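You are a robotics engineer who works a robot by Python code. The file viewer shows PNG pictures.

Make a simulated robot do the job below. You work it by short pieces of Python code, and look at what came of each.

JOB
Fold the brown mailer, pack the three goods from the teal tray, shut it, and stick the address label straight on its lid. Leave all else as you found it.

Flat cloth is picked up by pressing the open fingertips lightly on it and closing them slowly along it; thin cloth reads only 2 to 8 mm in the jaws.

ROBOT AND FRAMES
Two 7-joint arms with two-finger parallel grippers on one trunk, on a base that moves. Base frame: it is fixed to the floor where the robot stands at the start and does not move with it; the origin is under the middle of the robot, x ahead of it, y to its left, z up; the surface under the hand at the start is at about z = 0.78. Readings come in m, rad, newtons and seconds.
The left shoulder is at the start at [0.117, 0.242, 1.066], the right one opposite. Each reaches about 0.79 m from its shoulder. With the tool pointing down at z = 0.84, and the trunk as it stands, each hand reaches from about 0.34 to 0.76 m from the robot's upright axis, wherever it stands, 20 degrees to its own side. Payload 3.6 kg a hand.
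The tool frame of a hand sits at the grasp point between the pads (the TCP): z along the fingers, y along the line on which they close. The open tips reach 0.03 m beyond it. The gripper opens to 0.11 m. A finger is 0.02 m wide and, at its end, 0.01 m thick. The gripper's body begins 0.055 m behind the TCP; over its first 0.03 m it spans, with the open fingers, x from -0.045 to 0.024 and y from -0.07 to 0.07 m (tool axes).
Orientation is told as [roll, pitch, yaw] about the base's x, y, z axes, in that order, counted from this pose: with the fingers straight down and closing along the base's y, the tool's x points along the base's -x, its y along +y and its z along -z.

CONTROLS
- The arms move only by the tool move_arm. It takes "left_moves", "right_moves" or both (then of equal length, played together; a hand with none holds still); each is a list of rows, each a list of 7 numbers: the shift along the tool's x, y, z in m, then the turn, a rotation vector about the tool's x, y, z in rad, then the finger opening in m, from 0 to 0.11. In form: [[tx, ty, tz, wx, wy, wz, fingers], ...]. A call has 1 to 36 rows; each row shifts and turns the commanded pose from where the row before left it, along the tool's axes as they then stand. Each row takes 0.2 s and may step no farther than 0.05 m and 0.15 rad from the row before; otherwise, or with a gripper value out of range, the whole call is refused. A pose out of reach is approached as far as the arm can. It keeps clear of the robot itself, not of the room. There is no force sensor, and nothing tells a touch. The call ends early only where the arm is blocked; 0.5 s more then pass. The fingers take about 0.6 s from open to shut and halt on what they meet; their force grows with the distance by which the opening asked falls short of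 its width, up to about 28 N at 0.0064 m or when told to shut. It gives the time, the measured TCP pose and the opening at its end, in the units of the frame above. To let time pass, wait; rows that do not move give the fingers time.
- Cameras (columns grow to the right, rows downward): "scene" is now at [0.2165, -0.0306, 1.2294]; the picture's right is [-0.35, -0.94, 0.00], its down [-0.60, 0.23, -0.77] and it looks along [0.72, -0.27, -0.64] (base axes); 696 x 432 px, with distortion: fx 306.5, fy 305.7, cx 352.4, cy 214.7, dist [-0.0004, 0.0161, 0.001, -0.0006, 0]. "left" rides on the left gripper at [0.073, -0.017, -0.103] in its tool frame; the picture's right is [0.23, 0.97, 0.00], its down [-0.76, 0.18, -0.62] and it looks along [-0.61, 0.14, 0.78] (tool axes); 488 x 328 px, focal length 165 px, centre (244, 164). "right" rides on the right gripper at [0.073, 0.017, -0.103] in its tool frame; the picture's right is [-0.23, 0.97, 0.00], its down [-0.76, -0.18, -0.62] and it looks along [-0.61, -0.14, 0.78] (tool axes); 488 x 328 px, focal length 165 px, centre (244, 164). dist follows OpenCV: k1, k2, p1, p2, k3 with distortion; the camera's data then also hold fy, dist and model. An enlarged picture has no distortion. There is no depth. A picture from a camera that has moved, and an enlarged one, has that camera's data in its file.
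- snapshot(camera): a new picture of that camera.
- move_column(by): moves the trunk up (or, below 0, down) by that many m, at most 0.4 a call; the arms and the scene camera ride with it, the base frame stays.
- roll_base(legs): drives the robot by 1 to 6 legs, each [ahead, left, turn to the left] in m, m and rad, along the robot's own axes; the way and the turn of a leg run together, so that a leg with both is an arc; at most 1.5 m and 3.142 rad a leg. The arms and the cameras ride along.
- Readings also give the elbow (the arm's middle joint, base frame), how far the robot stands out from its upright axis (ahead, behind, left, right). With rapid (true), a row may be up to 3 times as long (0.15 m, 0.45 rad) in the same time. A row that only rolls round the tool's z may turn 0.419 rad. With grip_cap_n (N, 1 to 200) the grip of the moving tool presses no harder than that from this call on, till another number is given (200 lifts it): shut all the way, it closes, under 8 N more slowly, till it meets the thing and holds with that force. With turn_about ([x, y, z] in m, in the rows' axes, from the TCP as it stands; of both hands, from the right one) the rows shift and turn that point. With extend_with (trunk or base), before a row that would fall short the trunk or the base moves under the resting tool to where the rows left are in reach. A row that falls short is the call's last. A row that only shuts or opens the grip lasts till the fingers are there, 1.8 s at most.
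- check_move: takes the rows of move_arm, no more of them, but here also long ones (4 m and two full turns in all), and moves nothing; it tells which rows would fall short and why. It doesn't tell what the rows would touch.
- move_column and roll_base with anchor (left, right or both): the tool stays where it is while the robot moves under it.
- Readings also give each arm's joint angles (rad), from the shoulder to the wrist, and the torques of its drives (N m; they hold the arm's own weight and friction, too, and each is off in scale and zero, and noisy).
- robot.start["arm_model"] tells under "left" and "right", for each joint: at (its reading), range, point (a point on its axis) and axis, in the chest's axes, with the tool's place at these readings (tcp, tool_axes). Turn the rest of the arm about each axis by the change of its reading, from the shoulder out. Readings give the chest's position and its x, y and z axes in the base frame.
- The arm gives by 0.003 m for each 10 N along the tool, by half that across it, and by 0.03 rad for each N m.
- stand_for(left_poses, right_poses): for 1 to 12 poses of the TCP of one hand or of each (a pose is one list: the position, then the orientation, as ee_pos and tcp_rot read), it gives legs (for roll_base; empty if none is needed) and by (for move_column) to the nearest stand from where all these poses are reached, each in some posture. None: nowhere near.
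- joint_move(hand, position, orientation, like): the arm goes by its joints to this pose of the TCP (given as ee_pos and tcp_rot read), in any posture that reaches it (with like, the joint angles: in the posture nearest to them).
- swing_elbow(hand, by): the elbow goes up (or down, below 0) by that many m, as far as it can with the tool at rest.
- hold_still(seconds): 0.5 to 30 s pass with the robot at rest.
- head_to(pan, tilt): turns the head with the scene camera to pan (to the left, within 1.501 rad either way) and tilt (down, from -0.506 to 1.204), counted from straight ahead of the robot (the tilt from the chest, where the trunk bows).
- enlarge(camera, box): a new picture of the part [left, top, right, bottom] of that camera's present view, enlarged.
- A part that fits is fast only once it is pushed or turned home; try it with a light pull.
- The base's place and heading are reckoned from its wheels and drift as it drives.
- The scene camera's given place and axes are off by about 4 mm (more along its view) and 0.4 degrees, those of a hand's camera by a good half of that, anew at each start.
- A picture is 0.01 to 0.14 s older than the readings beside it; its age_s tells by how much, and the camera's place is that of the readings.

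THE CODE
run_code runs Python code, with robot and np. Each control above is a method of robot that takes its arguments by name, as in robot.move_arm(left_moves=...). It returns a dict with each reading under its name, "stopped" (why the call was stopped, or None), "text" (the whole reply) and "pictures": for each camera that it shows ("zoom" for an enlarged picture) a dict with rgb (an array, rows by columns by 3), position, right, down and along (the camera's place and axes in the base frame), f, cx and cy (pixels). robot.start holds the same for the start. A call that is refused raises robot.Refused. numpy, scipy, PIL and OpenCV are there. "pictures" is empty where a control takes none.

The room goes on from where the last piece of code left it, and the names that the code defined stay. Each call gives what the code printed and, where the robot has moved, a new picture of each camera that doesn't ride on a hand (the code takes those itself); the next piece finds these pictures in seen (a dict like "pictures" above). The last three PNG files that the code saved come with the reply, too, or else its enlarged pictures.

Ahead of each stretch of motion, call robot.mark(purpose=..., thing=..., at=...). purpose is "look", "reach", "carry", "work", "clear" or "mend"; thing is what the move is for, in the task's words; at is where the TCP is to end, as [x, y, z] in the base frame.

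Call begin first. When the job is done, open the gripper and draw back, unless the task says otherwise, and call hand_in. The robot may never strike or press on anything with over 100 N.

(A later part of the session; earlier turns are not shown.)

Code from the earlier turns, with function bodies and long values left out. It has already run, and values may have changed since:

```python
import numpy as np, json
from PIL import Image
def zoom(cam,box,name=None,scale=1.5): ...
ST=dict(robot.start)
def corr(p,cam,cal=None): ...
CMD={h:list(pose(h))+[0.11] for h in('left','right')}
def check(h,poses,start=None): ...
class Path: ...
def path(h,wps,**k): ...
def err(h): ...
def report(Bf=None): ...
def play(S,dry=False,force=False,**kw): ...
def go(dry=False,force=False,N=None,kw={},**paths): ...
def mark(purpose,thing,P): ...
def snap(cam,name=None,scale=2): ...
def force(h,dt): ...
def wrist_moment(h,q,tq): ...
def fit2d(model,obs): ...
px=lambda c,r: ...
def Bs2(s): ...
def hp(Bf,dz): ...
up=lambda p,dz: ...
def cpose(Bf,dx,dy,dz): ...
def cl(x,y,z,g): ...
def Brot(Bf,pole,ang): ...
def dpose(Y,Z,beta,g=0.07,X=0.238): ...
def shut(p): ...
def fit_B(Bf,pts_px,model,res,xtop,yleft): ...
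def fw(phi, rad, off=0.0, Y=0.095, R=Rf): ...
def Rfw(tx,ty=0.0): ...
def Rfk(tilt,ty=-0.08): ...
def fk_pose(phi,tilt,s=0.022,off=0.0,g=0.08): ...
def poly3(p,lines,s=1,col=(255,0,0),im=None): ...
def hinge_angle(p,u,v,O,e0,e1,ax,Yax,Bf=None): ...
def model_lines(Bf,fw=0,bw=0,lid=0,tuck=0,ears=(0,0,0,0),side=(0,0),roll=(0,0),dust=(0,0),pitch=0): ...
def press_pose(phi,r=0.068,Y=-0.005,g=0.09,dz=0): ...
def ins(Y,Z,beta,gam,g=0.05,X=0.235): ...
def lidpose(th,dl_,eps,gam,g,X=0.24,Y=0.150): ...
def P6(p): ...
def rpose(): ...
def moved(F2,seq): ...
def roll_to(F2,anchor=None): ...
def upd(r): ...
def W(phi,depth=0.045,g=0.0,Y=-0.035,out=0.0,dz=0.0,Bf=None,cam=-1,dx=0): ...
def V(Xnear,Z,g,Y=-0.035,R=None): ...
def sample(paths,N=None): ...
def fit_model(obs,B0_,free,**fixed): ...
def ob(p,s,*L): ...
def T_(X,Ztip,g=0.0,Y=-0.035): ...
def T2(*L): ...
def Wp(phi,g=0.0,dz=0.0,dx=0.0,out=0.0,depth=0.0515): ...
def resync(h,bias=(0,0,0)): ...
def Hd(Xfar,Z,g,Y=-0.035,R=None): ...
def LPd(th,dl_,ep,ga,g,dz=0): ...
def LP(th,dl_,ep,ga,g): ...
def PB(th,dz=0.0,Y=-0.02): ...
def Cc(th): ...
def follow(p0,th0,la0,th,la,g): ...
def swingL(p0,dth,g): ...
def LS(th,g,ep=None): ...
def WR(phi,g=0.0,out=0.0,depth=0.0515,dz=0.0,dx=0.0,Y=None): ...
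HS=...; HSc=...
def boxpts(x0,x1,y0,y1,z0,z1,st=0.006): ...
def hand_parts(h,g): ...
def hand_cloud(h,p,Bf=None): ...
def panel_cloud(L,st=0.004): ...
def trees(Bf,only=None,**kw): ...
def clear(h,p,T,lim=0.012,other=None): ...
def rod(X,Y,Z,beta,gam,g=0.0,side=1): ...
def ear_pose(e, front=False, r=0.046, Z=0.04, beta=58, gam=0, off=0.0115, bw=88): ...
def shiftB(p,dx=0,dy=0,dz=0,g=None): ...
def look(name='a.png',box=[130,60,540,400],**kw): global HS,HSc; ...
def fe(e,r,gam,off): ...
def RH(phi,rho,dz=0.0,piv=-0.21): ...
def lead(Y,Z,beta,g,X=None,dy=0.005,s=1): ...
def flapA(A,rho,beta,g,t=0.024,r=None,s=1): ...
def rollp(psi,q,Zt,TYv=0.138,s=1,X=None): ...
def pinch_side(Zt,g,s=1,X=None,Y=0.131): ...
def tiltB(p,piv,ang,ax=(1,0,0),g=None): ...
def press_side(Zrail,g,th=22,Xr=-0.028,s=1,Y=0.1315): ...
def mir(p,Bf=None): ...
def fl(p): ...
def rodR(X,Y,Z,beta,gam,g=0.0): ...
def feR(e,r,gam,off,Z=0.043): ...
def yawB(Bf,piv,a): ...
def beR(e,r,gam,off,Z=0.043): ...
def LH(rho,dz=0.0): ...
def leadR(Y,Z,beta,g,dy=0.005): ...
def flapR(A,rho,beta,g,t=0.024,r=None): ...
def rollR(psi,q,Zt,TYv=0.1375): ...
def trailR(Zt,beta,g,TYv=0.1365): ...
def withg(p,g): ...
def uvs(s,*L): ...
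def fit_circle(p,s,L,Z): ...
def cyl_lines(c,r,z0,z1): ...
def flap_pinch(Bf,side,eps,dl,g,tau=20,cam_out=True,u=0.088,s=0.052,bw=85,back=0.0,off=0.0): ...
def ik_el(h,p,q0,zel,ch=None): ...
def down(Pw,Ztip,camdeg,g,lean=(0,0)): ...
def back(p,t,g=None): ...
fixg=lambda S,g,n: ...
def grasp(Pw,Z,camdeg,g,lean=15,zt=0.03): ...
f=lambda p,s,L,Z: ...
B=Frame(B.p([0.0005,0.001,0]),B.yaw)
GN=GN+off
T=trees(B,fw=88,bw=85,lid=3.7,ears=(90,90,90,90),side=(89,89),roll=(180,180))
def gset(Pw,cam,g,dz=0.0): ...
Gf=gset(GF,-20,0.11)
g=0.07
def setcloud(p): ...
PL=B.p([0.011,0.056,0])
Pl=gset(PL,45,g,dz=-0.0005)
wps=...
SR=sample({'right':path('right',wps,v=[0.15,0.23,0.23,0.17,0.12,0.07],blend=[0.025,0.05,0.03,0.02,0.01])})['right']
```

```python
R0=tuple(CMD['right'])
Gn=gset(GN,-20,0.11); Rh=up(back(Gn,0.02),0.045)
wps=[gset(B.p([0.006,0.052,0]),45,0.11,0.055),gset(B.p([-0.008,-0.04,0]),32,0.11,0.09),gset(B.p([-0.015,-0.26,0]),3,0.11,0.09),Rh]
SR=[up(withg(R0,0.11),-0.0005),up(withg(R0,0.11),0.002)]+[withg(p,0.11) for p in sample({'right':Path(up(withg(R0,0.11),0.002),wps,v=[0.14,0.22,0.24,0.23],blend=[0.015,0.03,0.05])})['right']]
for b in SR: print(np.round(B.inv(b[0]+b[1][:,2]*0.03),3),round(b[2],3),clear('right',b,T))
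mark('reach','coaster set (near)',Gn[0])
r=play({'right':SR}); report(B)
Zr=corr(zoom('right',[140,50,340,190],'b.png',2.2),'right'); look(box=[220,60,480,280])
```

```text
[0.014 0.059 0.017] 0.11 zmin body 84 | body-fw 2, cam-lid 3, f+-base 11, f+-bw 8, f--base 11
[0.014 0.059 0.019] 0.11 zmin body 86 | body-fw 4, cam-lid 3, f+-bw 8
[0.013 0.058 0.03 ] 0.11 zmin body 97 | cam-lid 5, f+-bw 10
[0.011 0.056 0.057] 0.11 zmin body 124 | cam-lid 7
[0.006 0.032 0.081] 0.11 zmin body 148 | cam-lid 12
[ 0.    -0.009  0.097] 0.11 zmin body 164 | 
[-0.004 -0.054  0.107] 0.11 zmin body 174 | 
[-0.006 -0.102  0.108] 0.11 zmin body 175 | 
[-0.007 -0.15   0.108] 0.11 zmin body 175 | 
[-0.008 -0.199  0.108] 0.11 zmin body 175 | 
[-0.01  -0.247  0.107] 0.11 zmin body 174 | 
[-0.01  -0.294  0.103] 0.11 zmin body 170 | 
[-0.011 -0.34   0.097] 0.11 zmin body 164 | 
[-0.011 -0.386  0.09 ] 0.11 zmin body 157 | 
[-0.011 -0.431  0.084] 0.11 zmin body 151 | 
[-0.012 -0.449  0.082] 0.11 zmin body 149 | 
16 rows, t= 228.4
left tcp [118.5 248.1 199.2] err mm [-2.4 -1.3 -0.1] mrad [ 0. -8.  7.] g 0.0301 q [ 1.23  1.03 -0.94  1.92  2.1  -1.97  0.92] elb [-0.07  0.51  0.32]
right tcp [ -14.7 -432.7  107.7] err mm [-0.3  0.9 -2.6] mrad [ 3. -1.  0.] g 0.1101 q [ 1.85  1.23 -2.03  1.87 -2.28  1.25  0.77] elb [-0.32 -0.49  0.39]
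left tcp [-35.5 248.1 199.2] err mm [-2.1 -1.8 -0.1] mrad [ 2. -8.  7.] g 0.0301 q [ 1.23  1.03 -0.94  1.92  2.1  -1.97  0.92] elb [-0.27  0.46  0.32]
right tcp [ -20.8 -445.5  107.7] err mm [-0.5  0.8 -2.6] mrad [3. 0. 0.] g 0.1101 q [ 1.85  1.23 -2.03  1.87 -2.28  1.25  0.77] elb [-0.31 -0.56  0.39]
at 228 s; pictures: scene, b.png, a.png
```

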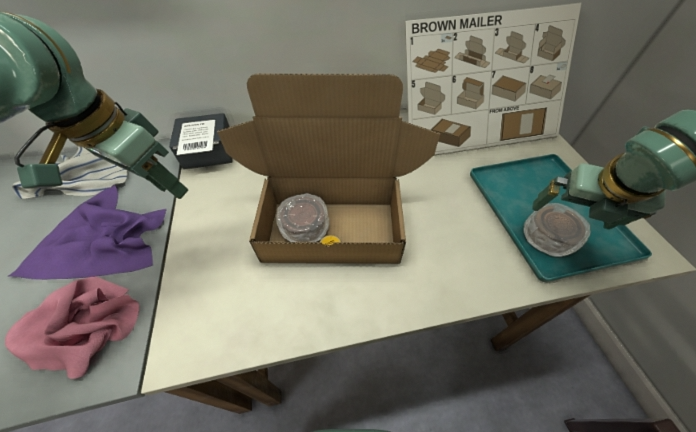

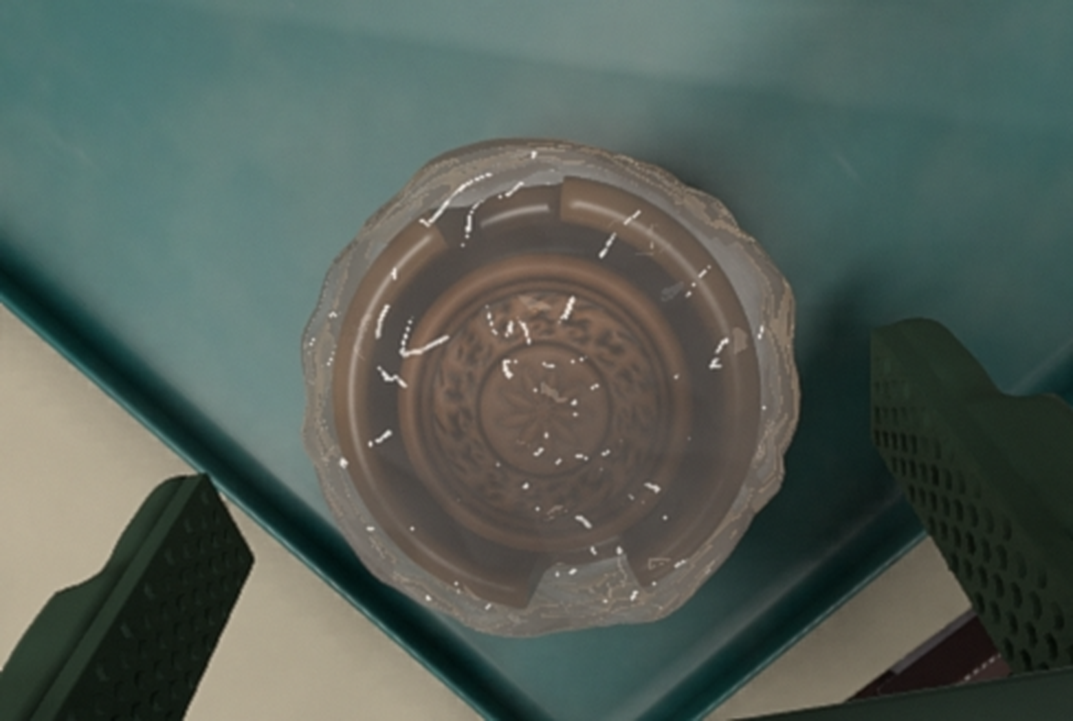

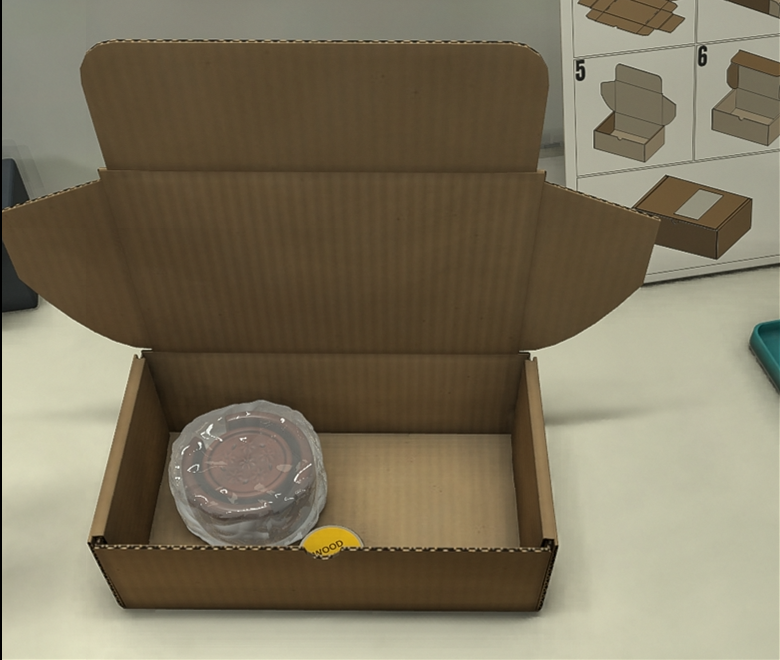

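```python
c1,r1=fit_circle(Zr,2.2,[(333,395),(360,285),(430,215),(600,180),(700,240),(757,370),(740,490),(650,585),(515,606),(380,530)],0.05)
c2,r2=fit_circle(Zr,2.2,[(302,360),(335,255),(430,160),(530,138),(690,185),(790,290),(800,410),(770,505),(670,615),(530,636),(380,580)],0.047)
print(B.inv(GN))
rim=np.array(f(Zr,2.2,[(10,270),(490,705)],0.018))/1000; print(rim)
GN=B.p([*(c1+c2)/2,0]); Gn=gset(GN,-20,0.11)
n=rim[1]-rim[0]; n=np.array([-n[1],n[0]])/np.linalg.norm(n)
C=hand_cloud('right',Gn)
for k in ('f+','f-'):
    P=np.array([B.inv(x) for x in C[k]]); P=P[P[:,2]<0.026]; print(k,np.round(P.mean(0),3),'to rim',np.abs((P[:,:2]-rim[0])@n).min().round(4))
print('packed: set',f(HSc,1,[(243,462)],0.05),'tin',f(HSc,1,[(331,551)],0.0195))
```

```text
Z 0.05 c [ -10.8 -447.4] dia 86.3 res [ 0.  -0.1 -0.8  0.6  0.4 -0.5 -0.  -0.  -0.3  0.6]
Z 0.047 c [ -11.7 -447. ] dia 102.7 res [-0.3 -0.1  0.4 -0.6 -0.8  1.7  0.  -0.8  0.4 -1.3  1.4]
[-0.0102 -0.45    0.    ]
[[ 0.0805 -0.3533]
 [-0.0731 -0.3863]]
f+ [-0.03  -0.504  0.02 ] to rim 0.115
f- [ 0.011 -0.392  0.02 ] to rim 0.0134
packed: set [[9.9, 60.0]] tin [[-40.4, 0.8]]
at 228 s; pictures: none, as the robot has not moved
```

```python
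SR=sample({'right':path('right',[back(Gn,0.025),Gn],v=[0.1,0.08],blend=0.01)})['right']
r=play({'right':SR+[withg(Gn,0.07)]}); report(B)
pR=snap('right','r.png')
g=0.07
PR=B.p([0.012,-0.055,0]); Pr=gset(PR,-40,g,dz=-0.0005)
wps=[gset(B.p([-0.013,-0.44,0]),-21,g,0.06),gset(B.p([-0.008,-0.26,0]),-30,g,0.106),gset(B.p([-0.002,-0.115,0]),-38,g,0.106),gset(B.p([0.007,-0.055,0]),-40,g,0.075),gset(PR,-40,g,0.04),Pr]
SR=sample({'right':path('right',wps,v=[0.15,0.23,0.23,0.16,0.12,0.07],blend=[0.025,0.05,0.025,0.015,0.01])})['right']
for b in SR:
    sc=setcloud(b); print(np.round(B.inv(b[0]+b[1][:,2]*0.015),3),clear('right',b,T),'| set',min((round(t.query(sc)[0].min(),3),k) for k,t in T.items() if k!='base'))
play({'right':SR},dry=True)
```

```text
6 rows, t= 230.3
left tcp [118.5 248.1 199.2] err mm [-2.4 -1.3 -0.1] mrad [ 0. -8.  7.] g 0.0301 q [ 1.23  1.03 -0.94  1.92  2.1  -1.97  0.92] elb [-0.07  0.51  0.31]
right tcp [  -9.9 -431.5   44.3] err mm [-0.3  2.4 -2. ] mrad [ 1.  0. -0.] g 0.0996 q [ 1.72  1.15 -2.08  1.77 -2.31  1.07  0.91] elb [-0.3  -0.48  0.37]
left tcp [-35.5 248.1 199.2] err mm [-2.1 -1.8 -0.1] mrad [ 2. -8.  7.] g 0.0301 q [ 1.23  1.03 -0.94  1.92  2.1  -1.97  0.92] elb [-0.28  0.46  0.31]
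right tcp [ -16.5 -443.3   44.3] err mm [-0.8  2.3 -2. ] mrad [ 1.  1. -0.] g 0.0996 q [ 1.72  1.15 -2.08  1.77 -2.31  1.07  0.91] elb [-0.29 -0.55  0.37]
[-0.012 -0.446  0.043] zmin body 96 |  | set (np.float64(0.229), 'dR')
[-0.012 -0.442  0.072] zmin body 124 |  | set (np.float64(0.218), 'dR')
[-0.012 -0.417  0.098] zmin body 150 |  | set (np.float64(0.19), 'dR')
[-0.011 -0.374  0.109] zmin body 162 |  | set (np.float64(0.149), 'dR')
[-0.01 -0.33  0.12] zmin body 173 |  | set (np.float64(0.11), 'dR')
[-0.009 -0.287  0.13 ] zmin body 183 |  | set (np.float64(0.076), 'dR')
[-0.007 -0.243  0.137] zmin body 189 |  | set (np.float64(0.048), 'dR')
[-0.005 -0.198  0.138] zmin body 191 |  | set (np.float64(0.026), 'outR')
[-0.004 -0.153  0.138] zmin body 191 |  | set (np.float64(0.023), 'inR')
[-0.001 -0.112  0.134] zmin body 187 |  | set (np.float64(0.019), 'inR')
[ 0.003 -0.083  0.121] zmin body 174 |  | set (np.float64(0.006), 'inR')
[ 0.007 -0.058  0.105] zmin body 158 |  | set (np.float64(0.02), 'bw')
[ 0.011 -0.055  0.082] zmin body 134 |  | set (np.float64(0.015), 'bw')
[ 0.012 -0.055  0.064] zmin body 116 |  | set (np.float64(0.012), 'bw')
[ 0.012 -0.055  0.05 ] zmin body 103 |  | set (np.float64(0.011), 'bw')
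[ 0.012 -0.055  0.037] zmin body 90 | body-fw 8 | set (np.float64(0.009), 'bw')
[ 0.012 -0.055  0.031] zmin body 84 | body-fw 3, f+-base 11, f--base 11 | set (np.float64(0.009), 'bw')
17 rows: every row is in reach
at 230 s; pictures: scene, r.png
```

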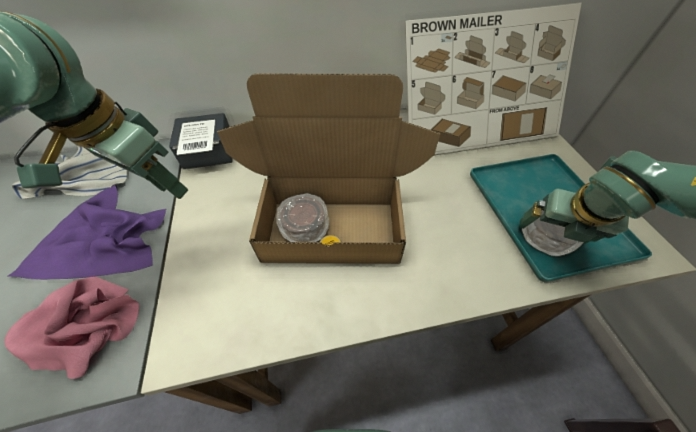

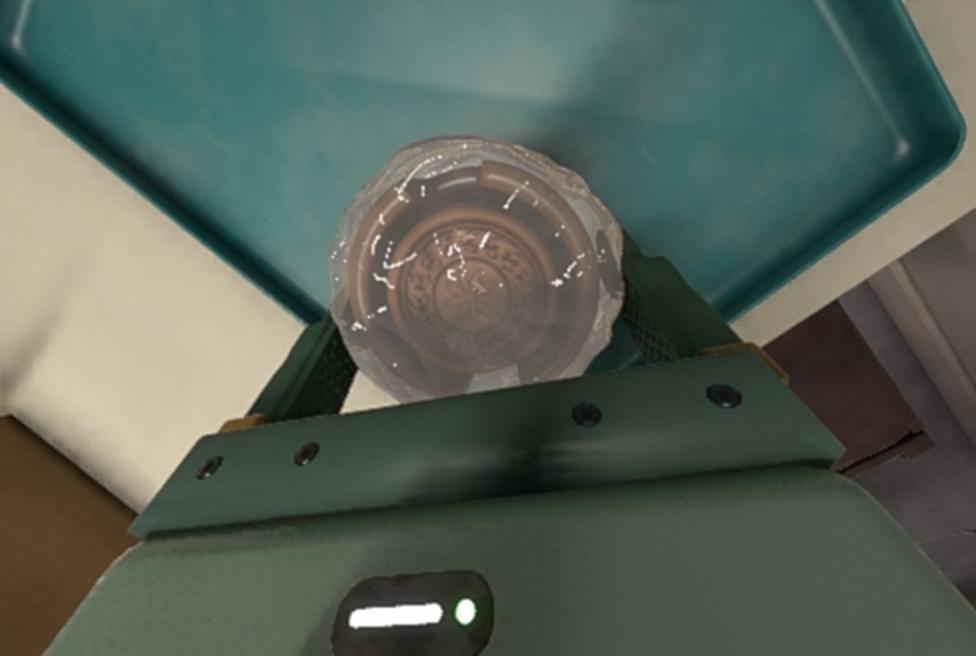

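```python
wps=[gset(B.p([-0.013,-0.44,0]),-21,g,0.06),gset(B.p([-0.008,-0.26,0]),-30,g,0.106),gset(B.p([0.0,-0.09,0]),-39,g,0.106),gset(B.p([0.008,-0.055,0]),-40,g,0.08),gset(PR,-40,g,0.04),Pr]
SR=sample({'right':path('right',wps,v=[0.15,0.23,0.23,0.16,0.12,0.07],blend=[0.025,0.05,0.02,0.015,0.01])})['right']
print([min((float(round(t.query(setcloud(b))[0].min(),3)),k) for k,t in T.items() if k!='base') for b in SR])
mark('carry','coaster set (near)',Pr[0])
r=play({'right':SR}); report(B); pR=snap('right','r.png')
```

```text
[(0.229, 'dR'), (0.218, 'dR'), (0.189, 'dR'), (0.149, 'dR'), (0.11, 'dR'), (0.075, 'dR'), (0.048, 'dR'), (0.025, 'outR'), (0.023, 'inR'), (0.023, 'inR'), (0.012, 'inR'), (0.019, 'bw'), (0.014, 'bw'), (0.012, 'bw'), (0.011, 'bw'), (0.009, 'bw'), (0.009, 'bw')]
17 rows, t= 234.3
left tcp [118.8 248.2 199.1] err mm [-2.1 -1.2 -0.2] mrad [ 0. -8.  7.] g 0.0301 q [ 1.23  1.03 -0.94  1.92  2.1  -1.97  0.92] elb [-0.07  0.51  0.31]
right tcp [ 97.2 -53.8  43.2] err mm [-0.4  0.6 -2.6] mrad [1. 2. 3.] g 0.0996 q [ 1.58  0.05 -1.91  1.33 -2.41  1.61  1.62] elb [-0.09 -0.24  0.33]
left tcp [-35.3 248.2 199.1] err mm [-1.8 -1.6 -0.2] mrad [ 2. -8.  7.] g 0.0301 q [ 1.23  1.03 -0.94  1.92  2.1  -1.97  0.92] elb [-0.28  0.46  0.31]
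right tcp [  7.9 -51.5  43.2] err mm [-0.5  0.5 -2.6] mrad [1. 2. 3.] g 0.0996 q [ 1.58  0.05 -1.91  1.33 -2.41  1.61  1.62] elb [-0.13 -0.27  0.33]
at 234 s; pictures: scene, r.png
```

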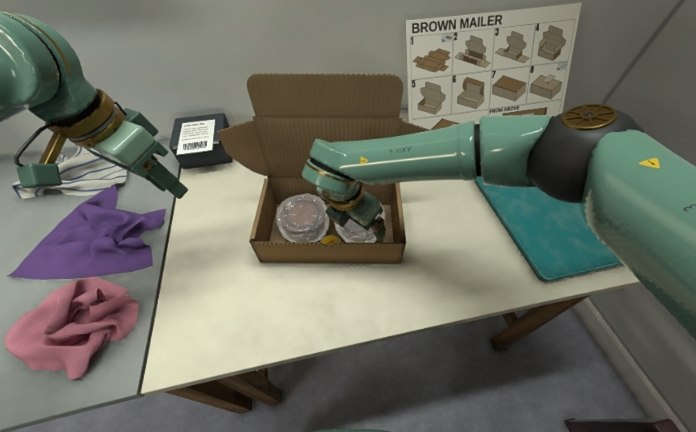

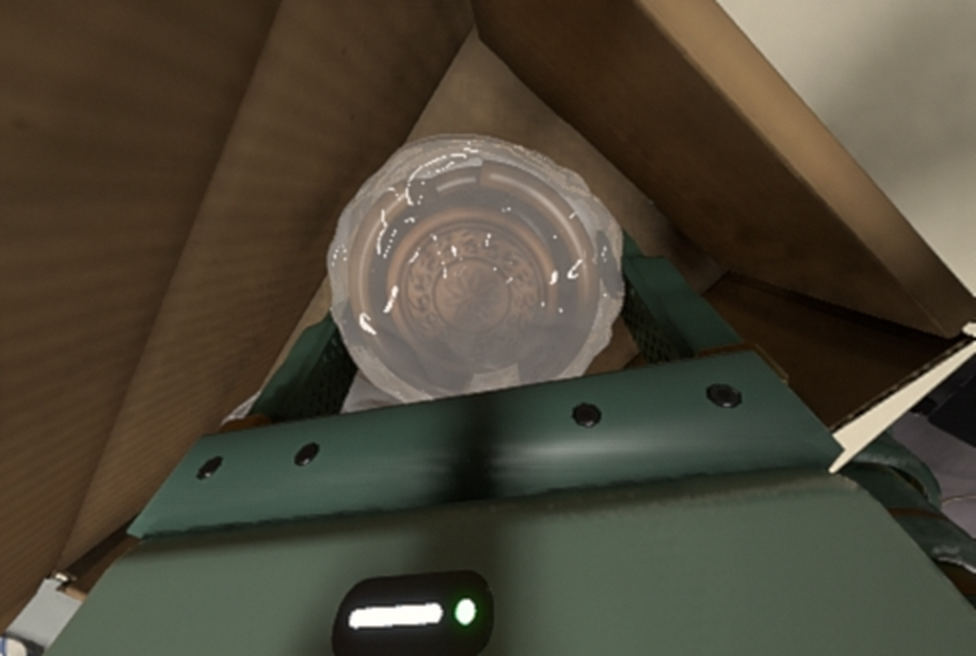

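```python
O=ob(HSc,1.0,('lid',1,100,171),('lid',2,545,172),('dL',5,2,213),('dR',5,660,220),('bw',1,143,352),('bw',2,530,354),('fw',1,101,548),('fw',2,549,550),('fw',0,127,608),('fw',3,538,610))
Bn,kw=fit_model(O,B,{'fw':88,'bw':85,'lid':4,'dust:0':-3,'dust:1':0})
DL0=float(kw['lid']); BW0=float(kw['bw'])
def FP(side,e,dl,g,back=0.0,bw=None,off=0.0):
    return flap_pinch(B,side,e,dl,g,tau=15,cam_out=(side>0),bw=BW0 if bw is None else bw,back=back,off=off)
T=trees(B,fw=88,bw=BW0,lid=DL0,ears=(90,90,90,90),side=(89,89),roll=(180,180),dust=kw['dust'])
R0=tuple(CMD['right']); eL,eR=kw['dust']
preR=FP(-1,eR,DL0,0.035,back=0.05); preL=FP(1,eL,DL0,0.035,back=0.05)
wps=[gset(B.p([0.006,-0.057,0]),-40,0.11,0.055),gset(B.p([-0.015,-0.13,0]),-15,0.1,0.11),grasp(B.p([0.0,-0.215,0]),0.20,40,0.06,lean=14),preR]
R1=up(withg(R0,0.11),0.002)
SR=[up(withg(R0,0.11),-0.0005),R1]+sample({'right':Path(R1,wps,v=[0.14,0.2,0.2,0.2],w=0.74,blend=[0.015,0.03,0.04])})['right']
SL=sample({'left':path('left',[preL],v=0.12,w=0.5)})['left']
SL=[tuple(CMD['left'])]*(len(SR)-len(SL))+SL
for a,b in zip(SL,SR): print(np.round(B.inv(b[0]+b[1][:,2]*0.03),3),round(b[2],3),clear('right',b,T),' || ',clear('left',a,T))
seq=lambda s:[FP(s,e,dl,0.0,bw=bw) for e,dl,bw in ((0,DL0,BW0),(30,DL0,BW0),(60,DL0,BW0),(96,DL0,BW0),(96,18,87),(96,31,89))]
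print(check('right',SR+seq(-1))[:300]); print(check('left',[preL]+seq(1)+[FP(1,96,46,0,bw=89)])[:300])
```

```text
shift mm/deg [-0.9 -0.9 -0. ] {'fw': np.float64(87.6), 'bw': np.float64(84.5), 'lid': np.float64(5.2), 'dust:0': np.float64(-4.6), 'dust:1': np.float64(-0.5)} res mm [0.0, -0.3, 1.3, 0.2, -4.5, -1.1, 0.9, -0.2, -0.1, 0.0, 0.2, -0.3, -2.6, -0.2, 2.4, -0.3, 1.8, 0.4, -1.7, 0.2]
[ 0.016 -0.058  0.017] 0.11 zmin body 84 | body-fw 3, f+-base 11, f--base 11, f--bw 10  ||  zmin body 240 | 
[ 0.016 -0.058  0.019] 0.11 zmin body 86 | body-fw 5, f--bw 10  ||  zmin body 240 | 
[ 0.014 -0.058  0.03 ] 0.11 zmin body 97 |   ||  zmin body 240 | 
[ 0.011 -0.059  0.056] 0.11 zmin body 123 |   ||  zmin body 240 | 
[ 0.006 -0.073  0.082] 0.108 zmin body 149 | f+-eFR 7, f+-outR 4, f+-inR 2  ||  zmin body 240 | 
[-0.    -0.096  0.101] 0.105 zmin body 167 |   ||  zmin body 240 | 
[-0.006 -0.119  0.118] 0.101 zmin body 185 |   ||  zmin body 240 | 
[-0.008 -0.136  0.132] 0.097 zmin body 199 |   ||  zmin body 240 | 
[-0.007 -0.15   0.144] 0.091 zmin body 211 |   ||  zmin body 242 | 
[-0.006 -0.162  0.155] 0.085 zmin body 223 |   ||  zmin body 246 | 
[-0.004 -0.174  0.165] 0.079 zmin body 234 |   ||  zmin body 250 | 
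[-0.003 -0.187  0.176] 0.073 zmin body 246 |   ||  zmin body 254 | 
[ 0.    -0.197  0.186] 0.067 zmin body 256 |   ||  zmin body 259 | 
[ 0.006 -0.203  0.194] 0.062 zmin body 265 |   ||  zmin body 263 | 
[ 0.015 -0.206  0.2  ] 0.057 zmin body 271 |   ||  zmin body 268 | 
[ 0.025 -0.206  0.205] 0.053 zmin body 276 |   ||  zmin body 272 | 
[ 0.038 -0.203  0.208] 0.049 zmin body 279 |   ||  zmin body 277 | 
[ 0.052 -0.198  0.211] 0.045 zmin body 282 |   ||  zmin body 282 | 
[ 0.065 -0.194  0.214] 0.041 zmin body 284 |   ||  zmin body 287 | 
[ 0.078 -0.19   0.217] 0.037 zmin body 287 |   ||  zmin body 292 | 
[ 0.083 -0.189  0.218] 0.035 zmin body 288 |   ||  zmin body 293 | 
every row is in reach
every row is in reach
at 234 s; pictures: scene
```

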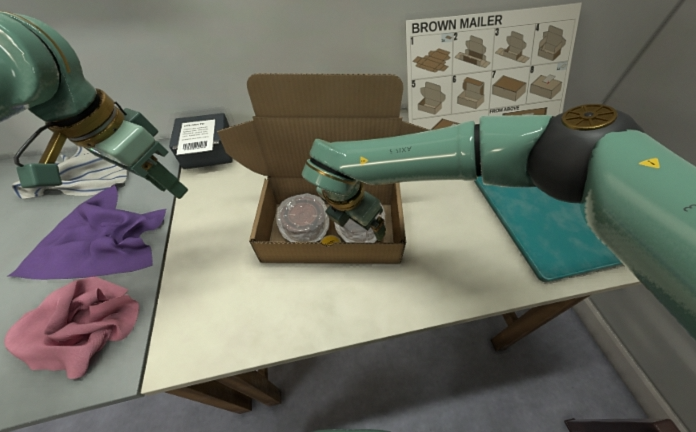

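```python
eL=-3.5; preL=FP(1,eL,DL0,0.035,back=0.05)
wps=[gset(B.p([0.004,-0.057,0]),-38,0.11,0.085),gset(B.p([-0.015,-0.13,0]),-12,0.1,0.125),grasp(B.p([0.0,-0.213,0]),0.20,40,0.06,lean=14),preR]
SR=[up(withg(R0,0.11),-0.0005),R1]+sample({'right':Path(R1,wps,v=[0.15,0.2,0.2,0.2],w=0.74,blend=[0.015,0.03,0.04])})['right']
SL=sample({'left':path('left',[preL],v=0.12,w=0.5)})['left']; SL=[tuple(CMD['left'])]*(len(SR)-len(SL))+SL
print([clear('right',b,T).split('|')[1] for b in SR],[clear('left',a,T).split('|')[1] for a in SL])
mark('reach','brown mailer: dust flaps',FP(-1,eR,DL0,0)[0])
r=play({'left':SL,'right':SR}); report(B)
look(box=[190,30,480,290],fw=88,bw=BW0,lid=DL0,ears=(90,90,90,90),side=(89,89),roll=(180,180),dust=(eL,eR)); pL=snap('left','l.png'); pR=snap('right','r.png')
```

```text
[' body-fw 3, f+-base 11, f--base 11, f--bw 10', ' body-fw 5, f--bw 10', ' ', ' ', ' ', ' ', ' ', ' ', ' ', ' ', ' ', ' ', ' ', ' ', ' ', ' ', ' ', ' ', ' ', ' ', ' ', ' '] [' ', ' ', ' ', ' ', ' ', ' ', ' ', ' ', ' ', ' ', ' ', ' ', ' ', ' ', ' ', ' ', ' ', ' ', ' ', ' ', ' ', ' ']
22 rows, t= 240.5
left tcp [225.9 170.5 248. ] err mm [-1.7 -1.1  1.1] mrad [ 3. -1.  5.] g 0.0349 q [ 1.46  0.52 -0.85  1.17  2.24 -2.39 -0.18] elb [0.01 0.37 0.33]
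right tcp [ 140.  -212.2  244.8] err mm [-0.3 -0.4 -2.1] mrad [-1.  4.  2.] g 0.0349 q [ 1.97  0.5  -1.86  1.22 -1.57  1.58 -1.4 ] elb [-0.14 -0.36  0.45]
left tcp [ 85.9 195.1 248. ] err mm [-1.5 -1.5  1.1] mrad [3. 0. 5.] g 0.0349 q [ 1.46  0.52 -0.85  1.17  2.24 -2.39 -0.18] elb [-0.16  0.34  0.33]
right tcp [  83.4 -197.2  244.8] err mm [-0.2 -0.5 -2.1] mrad [-2.  4.  2.] g 0.0349 q [ 1.97  0.5  -1.86  1.22 -1.57  1.58 -1.4 ] elb [-0.16 -0.4   0.45]
at 241 s; pictures: scene, a.png, l.png, r.png
```

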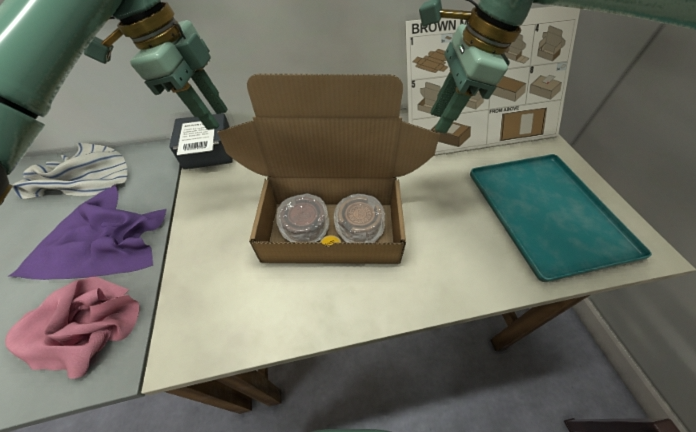

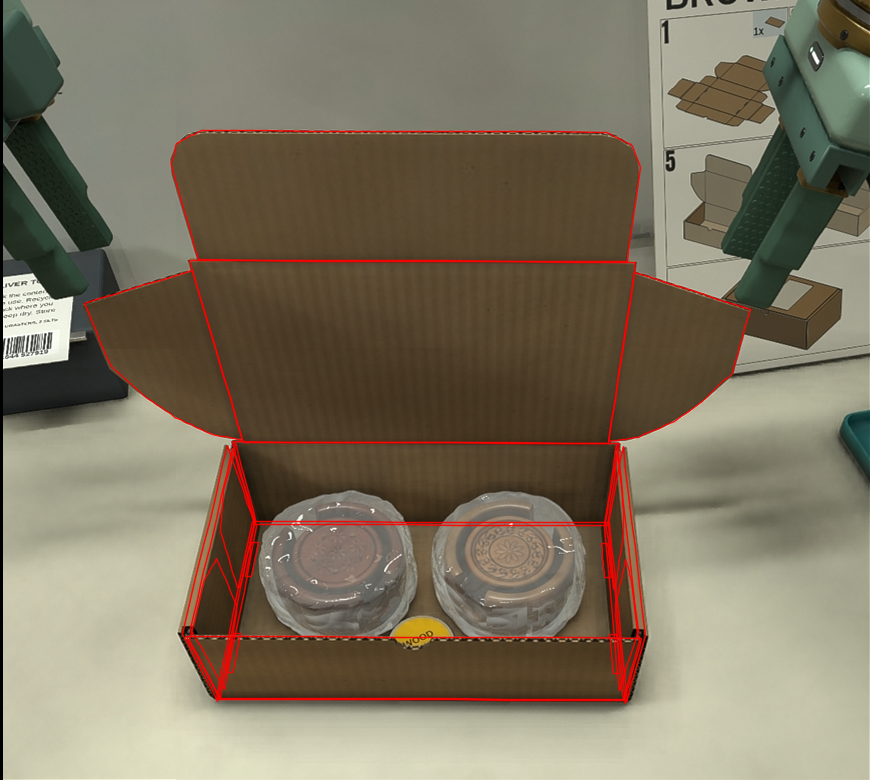

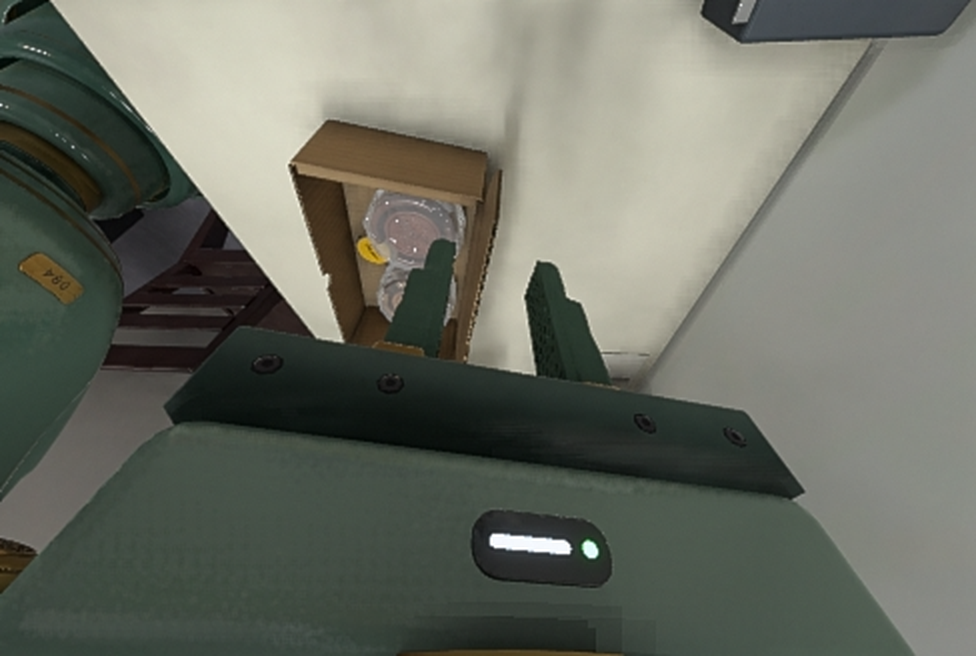

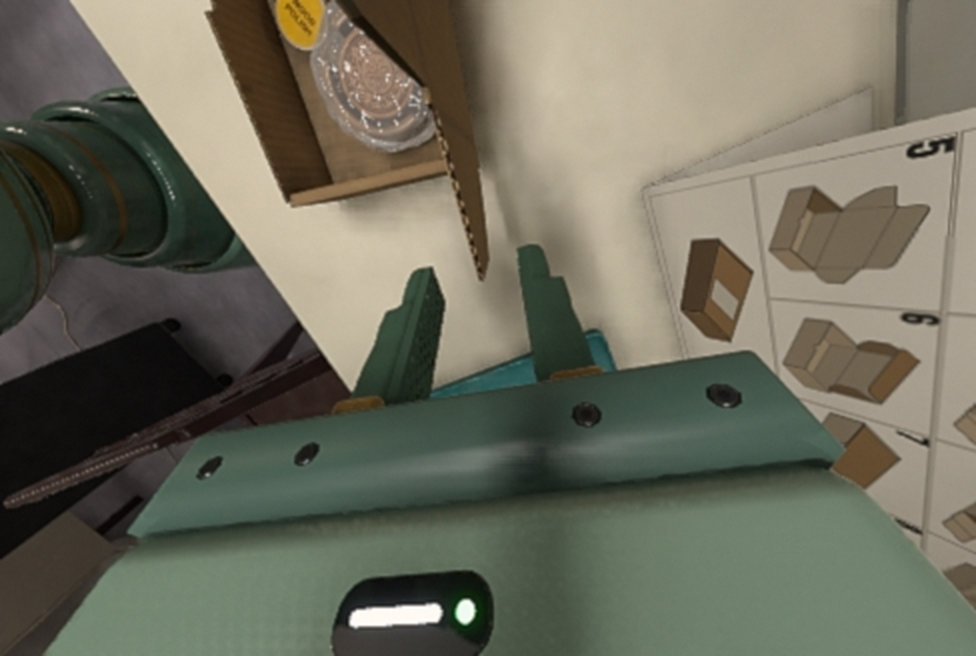

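```python
def both(f): return {'left':f(1),'right':f(-1)}
e0={1:eL,-1:eR}
def seq1(s):
    A=[FP(s,e0[s],DL0,g,back=b) for b,g in ((0.04,0.03),(0.02,0.022),(0.005,0.012),(0.0,0.0),(0.0,0.0))]
    A[-1]=up(A[-1],0.0002)
    us=np.array([0.03,0.11,0.195,0.28,0.365,0.45,0.535,0.62,0.705,0.79,0.875,0.955,1.0])
    return A+[FP(s,e0[s]+(96-e0[s])*u,DL0,0.0) for u in us]
S=both(seq1)
mark('work','brown mailer: dust flaps',S['right'][-1][0])
r=play(S); report(B)
look(box=[190,30,480,290],fw=88,bw=BW0,lid=DL0,ears=(90,90,90,90),side=(89,89),roll=(180,180),dust=(96,96)); pL=snap('left','l.png'); pR=snap('right','r.png')
```

```text
18 rows, t= 244.5
left tcp [145.7 108.8 205.2] err mm [-2.5  0.5  6.3] mrad [ -5. -21.  10.] g 0.0017 q [ 1.46  0.59 -1.21  1.79  1.85 -2.13  1.93] elb [0.01 0.38 0.32]
right tcp [  97.  -120.8  202. ] err mm [-1.2  1.1  3.1] mrad [ 0. -9. -6.] g 0.0016 q [ 1.96  0.38 -1.88  1.68 -2.09  1.52  0.98] elb [-0.12 -0.33  0.44]
left tcp [ 20.7 117.7 205.2] err mm [-2.6 -0.1  6.3] mrad [ -0. -22.  10.] g 0.0017 q [ 1.46  0.59 -1.21  1.79  1.85 -2.13  1.93] elb [-0.17  0.36  0.32]
right tcp [  21.9 -117.   202. ] err mm [-1.4  0.8  3.1] mrad [ 2. -9. -6.] g 0.0016 q [ 1.96  0.38 -1.88  1.68 -2.09  1.52  0.98] elb [-0.14 -0.37  0.44]
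at 244 s; pictures: scene, a.png, l.png, r.png
```

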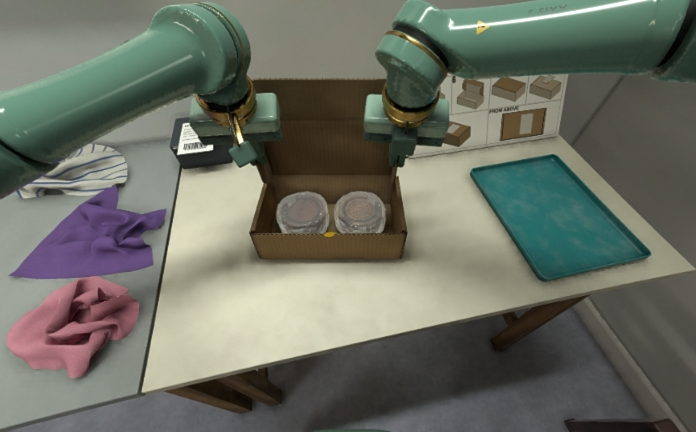

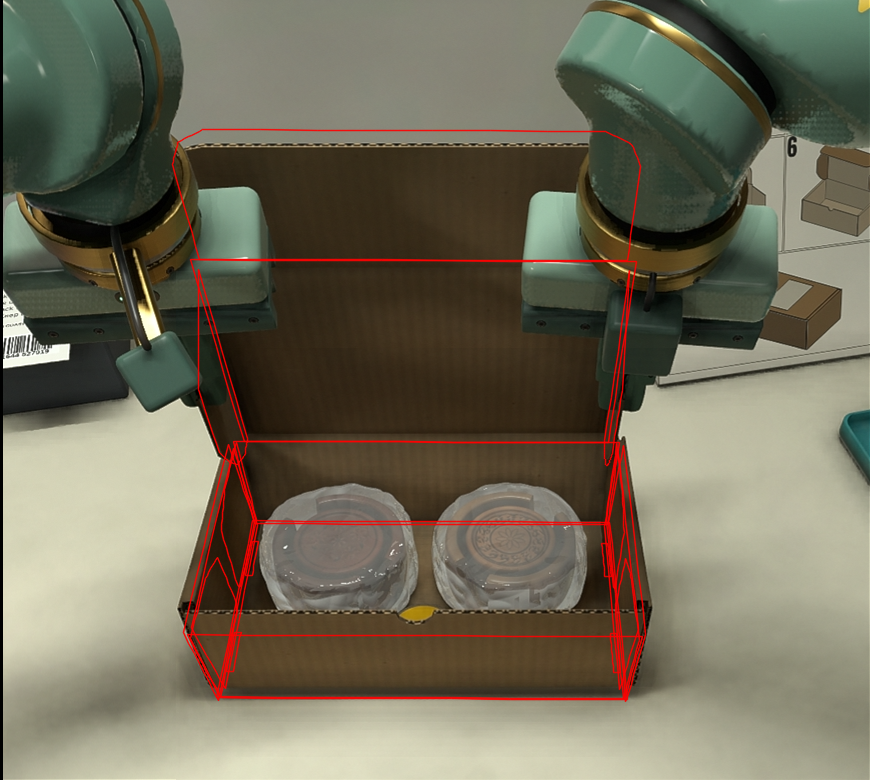

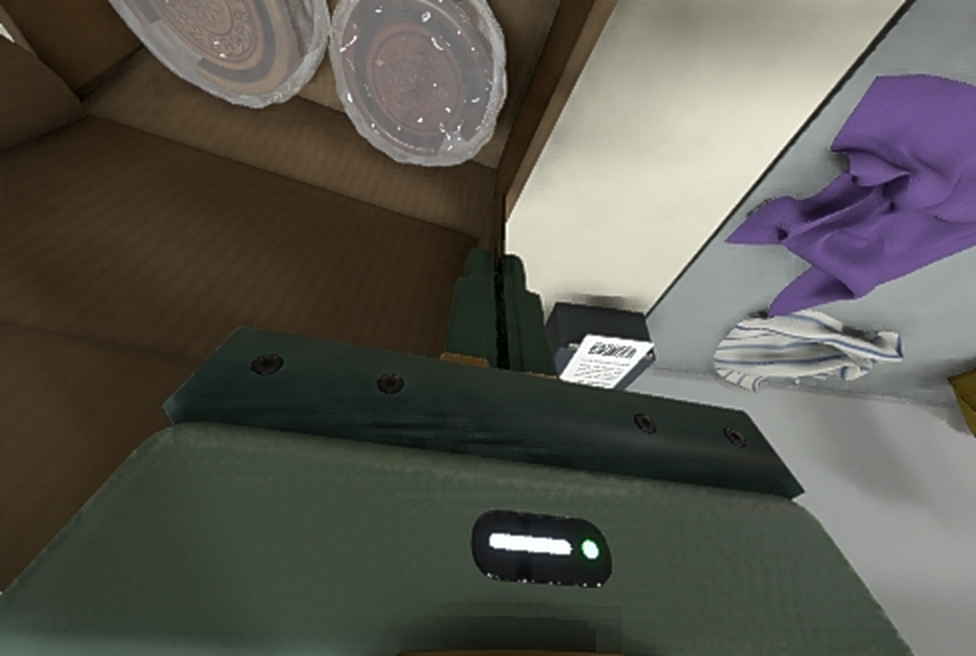

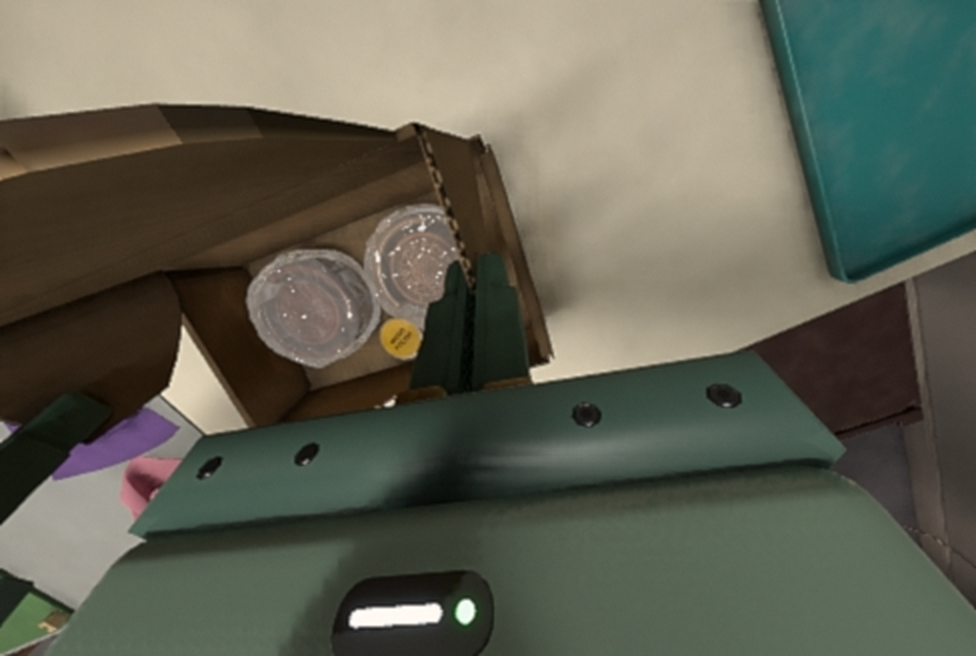

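```python
DU={1:0.007,-1:0.005}
L0=tuple(CMD['left']); R0=tuple(CMD['right'])
mark('mend','brown mailer: dust flaps',R0[0])
r=play({'left':[up(L0,DU[1]*u) for u in (0.4,0.85,1)],'right':[up(R0,DU[-1]*u) for u in (0.4,0.85,1)]}); report(B)
look(box=[190,30,480,290],fw=88,bw=BW0,lid=DL0,ears=(90,90,90,90),side=(89,89),roll=(180,180),dust=(96,96))
Za=corr(zoom('scene',[245,155,300,200],'b.png',1.5),'scene'); Zb=corr(zoom('scene',[370,155,425,200],'c.png',1.5),'scene')
```

```text
3 rows, t= 245.2
left tcp [144.3 109.1 207. ] err mm [-3.9  0.9  1.1] mrad [-4. -8.  6.] g 0.0017 q [ 1.47  0.59 -1.22  1.79  1.88 -2.13  1.93] elb [0.01 0.38 0.33]
right tcp [  98.8 -121.4  203.8] err mm [ 0.6  0.5 -0.1] mrad [ 6.  6. -6.] g 0.0016 q [ 1.96  0.38 -1.87  1.66 -2.08  1.53  0.96] elb [-0.12 -0.33  0.45]
left tcp [ 19.3 117.8 207. ] err mm [-4.   0.   1.1] mrad [-2. -9.  6.] g 0.0017 q [ 1.47  0.59 -1.22  1.79  1.88 -2.13  1.93] elb [-0.17  0.36  0.33]
right tcp [  23.8 -117.2  203.8] err mm [ 0.5  0.6 -0.1] mrad [ 4.  7. -6.] g 0.0016 q [ 1.96  0.38 -1.87  1.66 -2.08  1.53  0.96] elb [-0.14 -0.37  0.45]
at 245 s; pictures: scene, a.png, b.png, c.png
```

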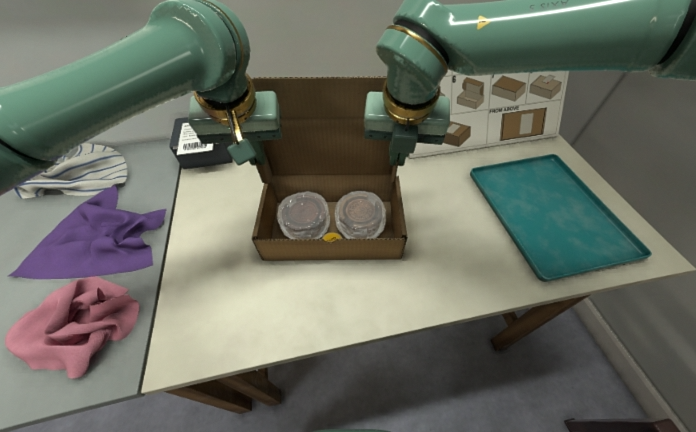

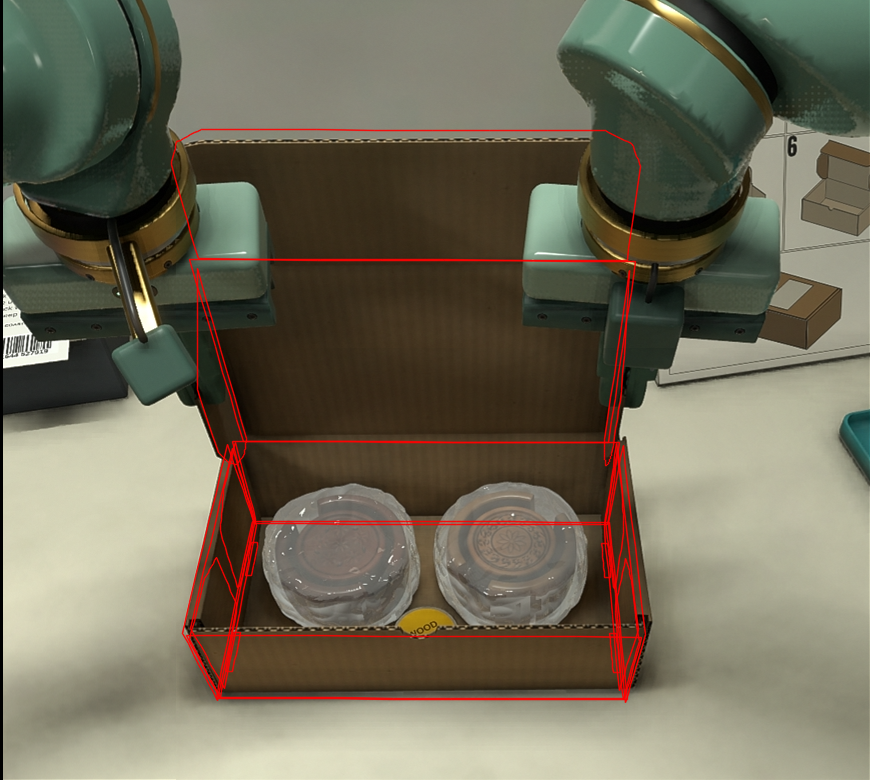

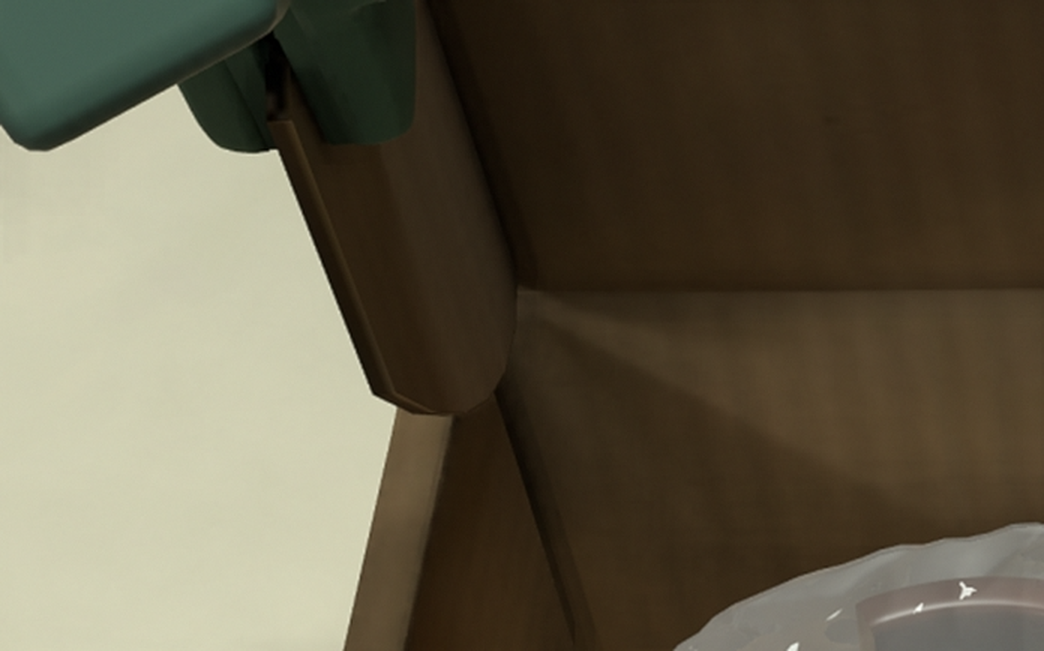

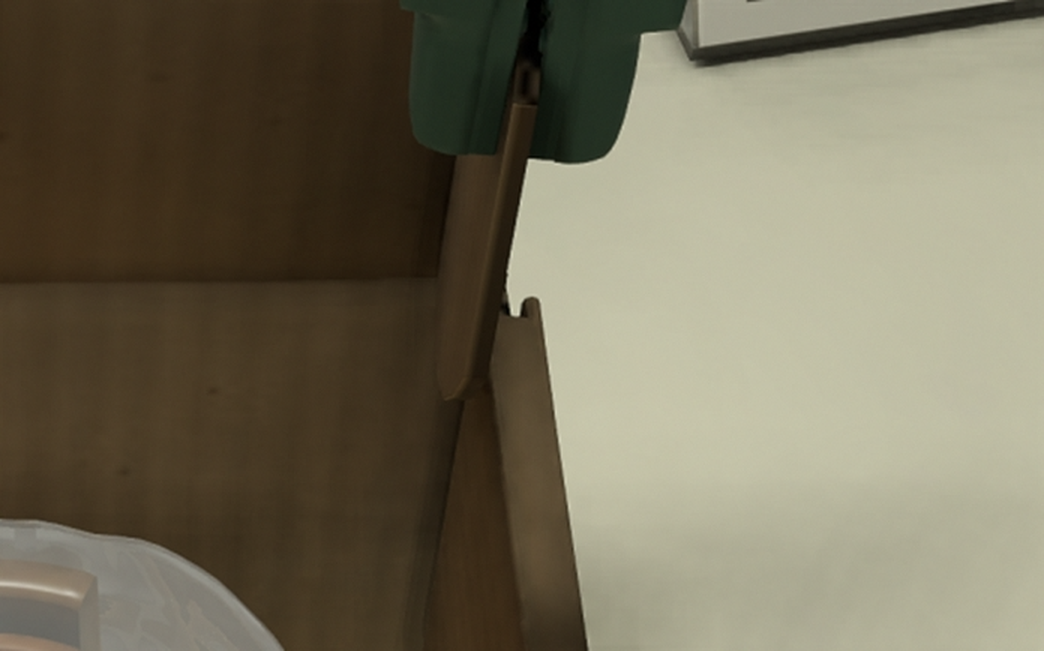

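```python
pR=snap('right','r.png'); pRc=corr(pR,'right'); pL=snap('left','l.png'); pLc=corr(pL,'left')
Image.fromarray(HS['rgb']).resize((1305,1170)).save('a.png')
```

```text
at 245 s; pictures: r.png, l.png, a.png
```

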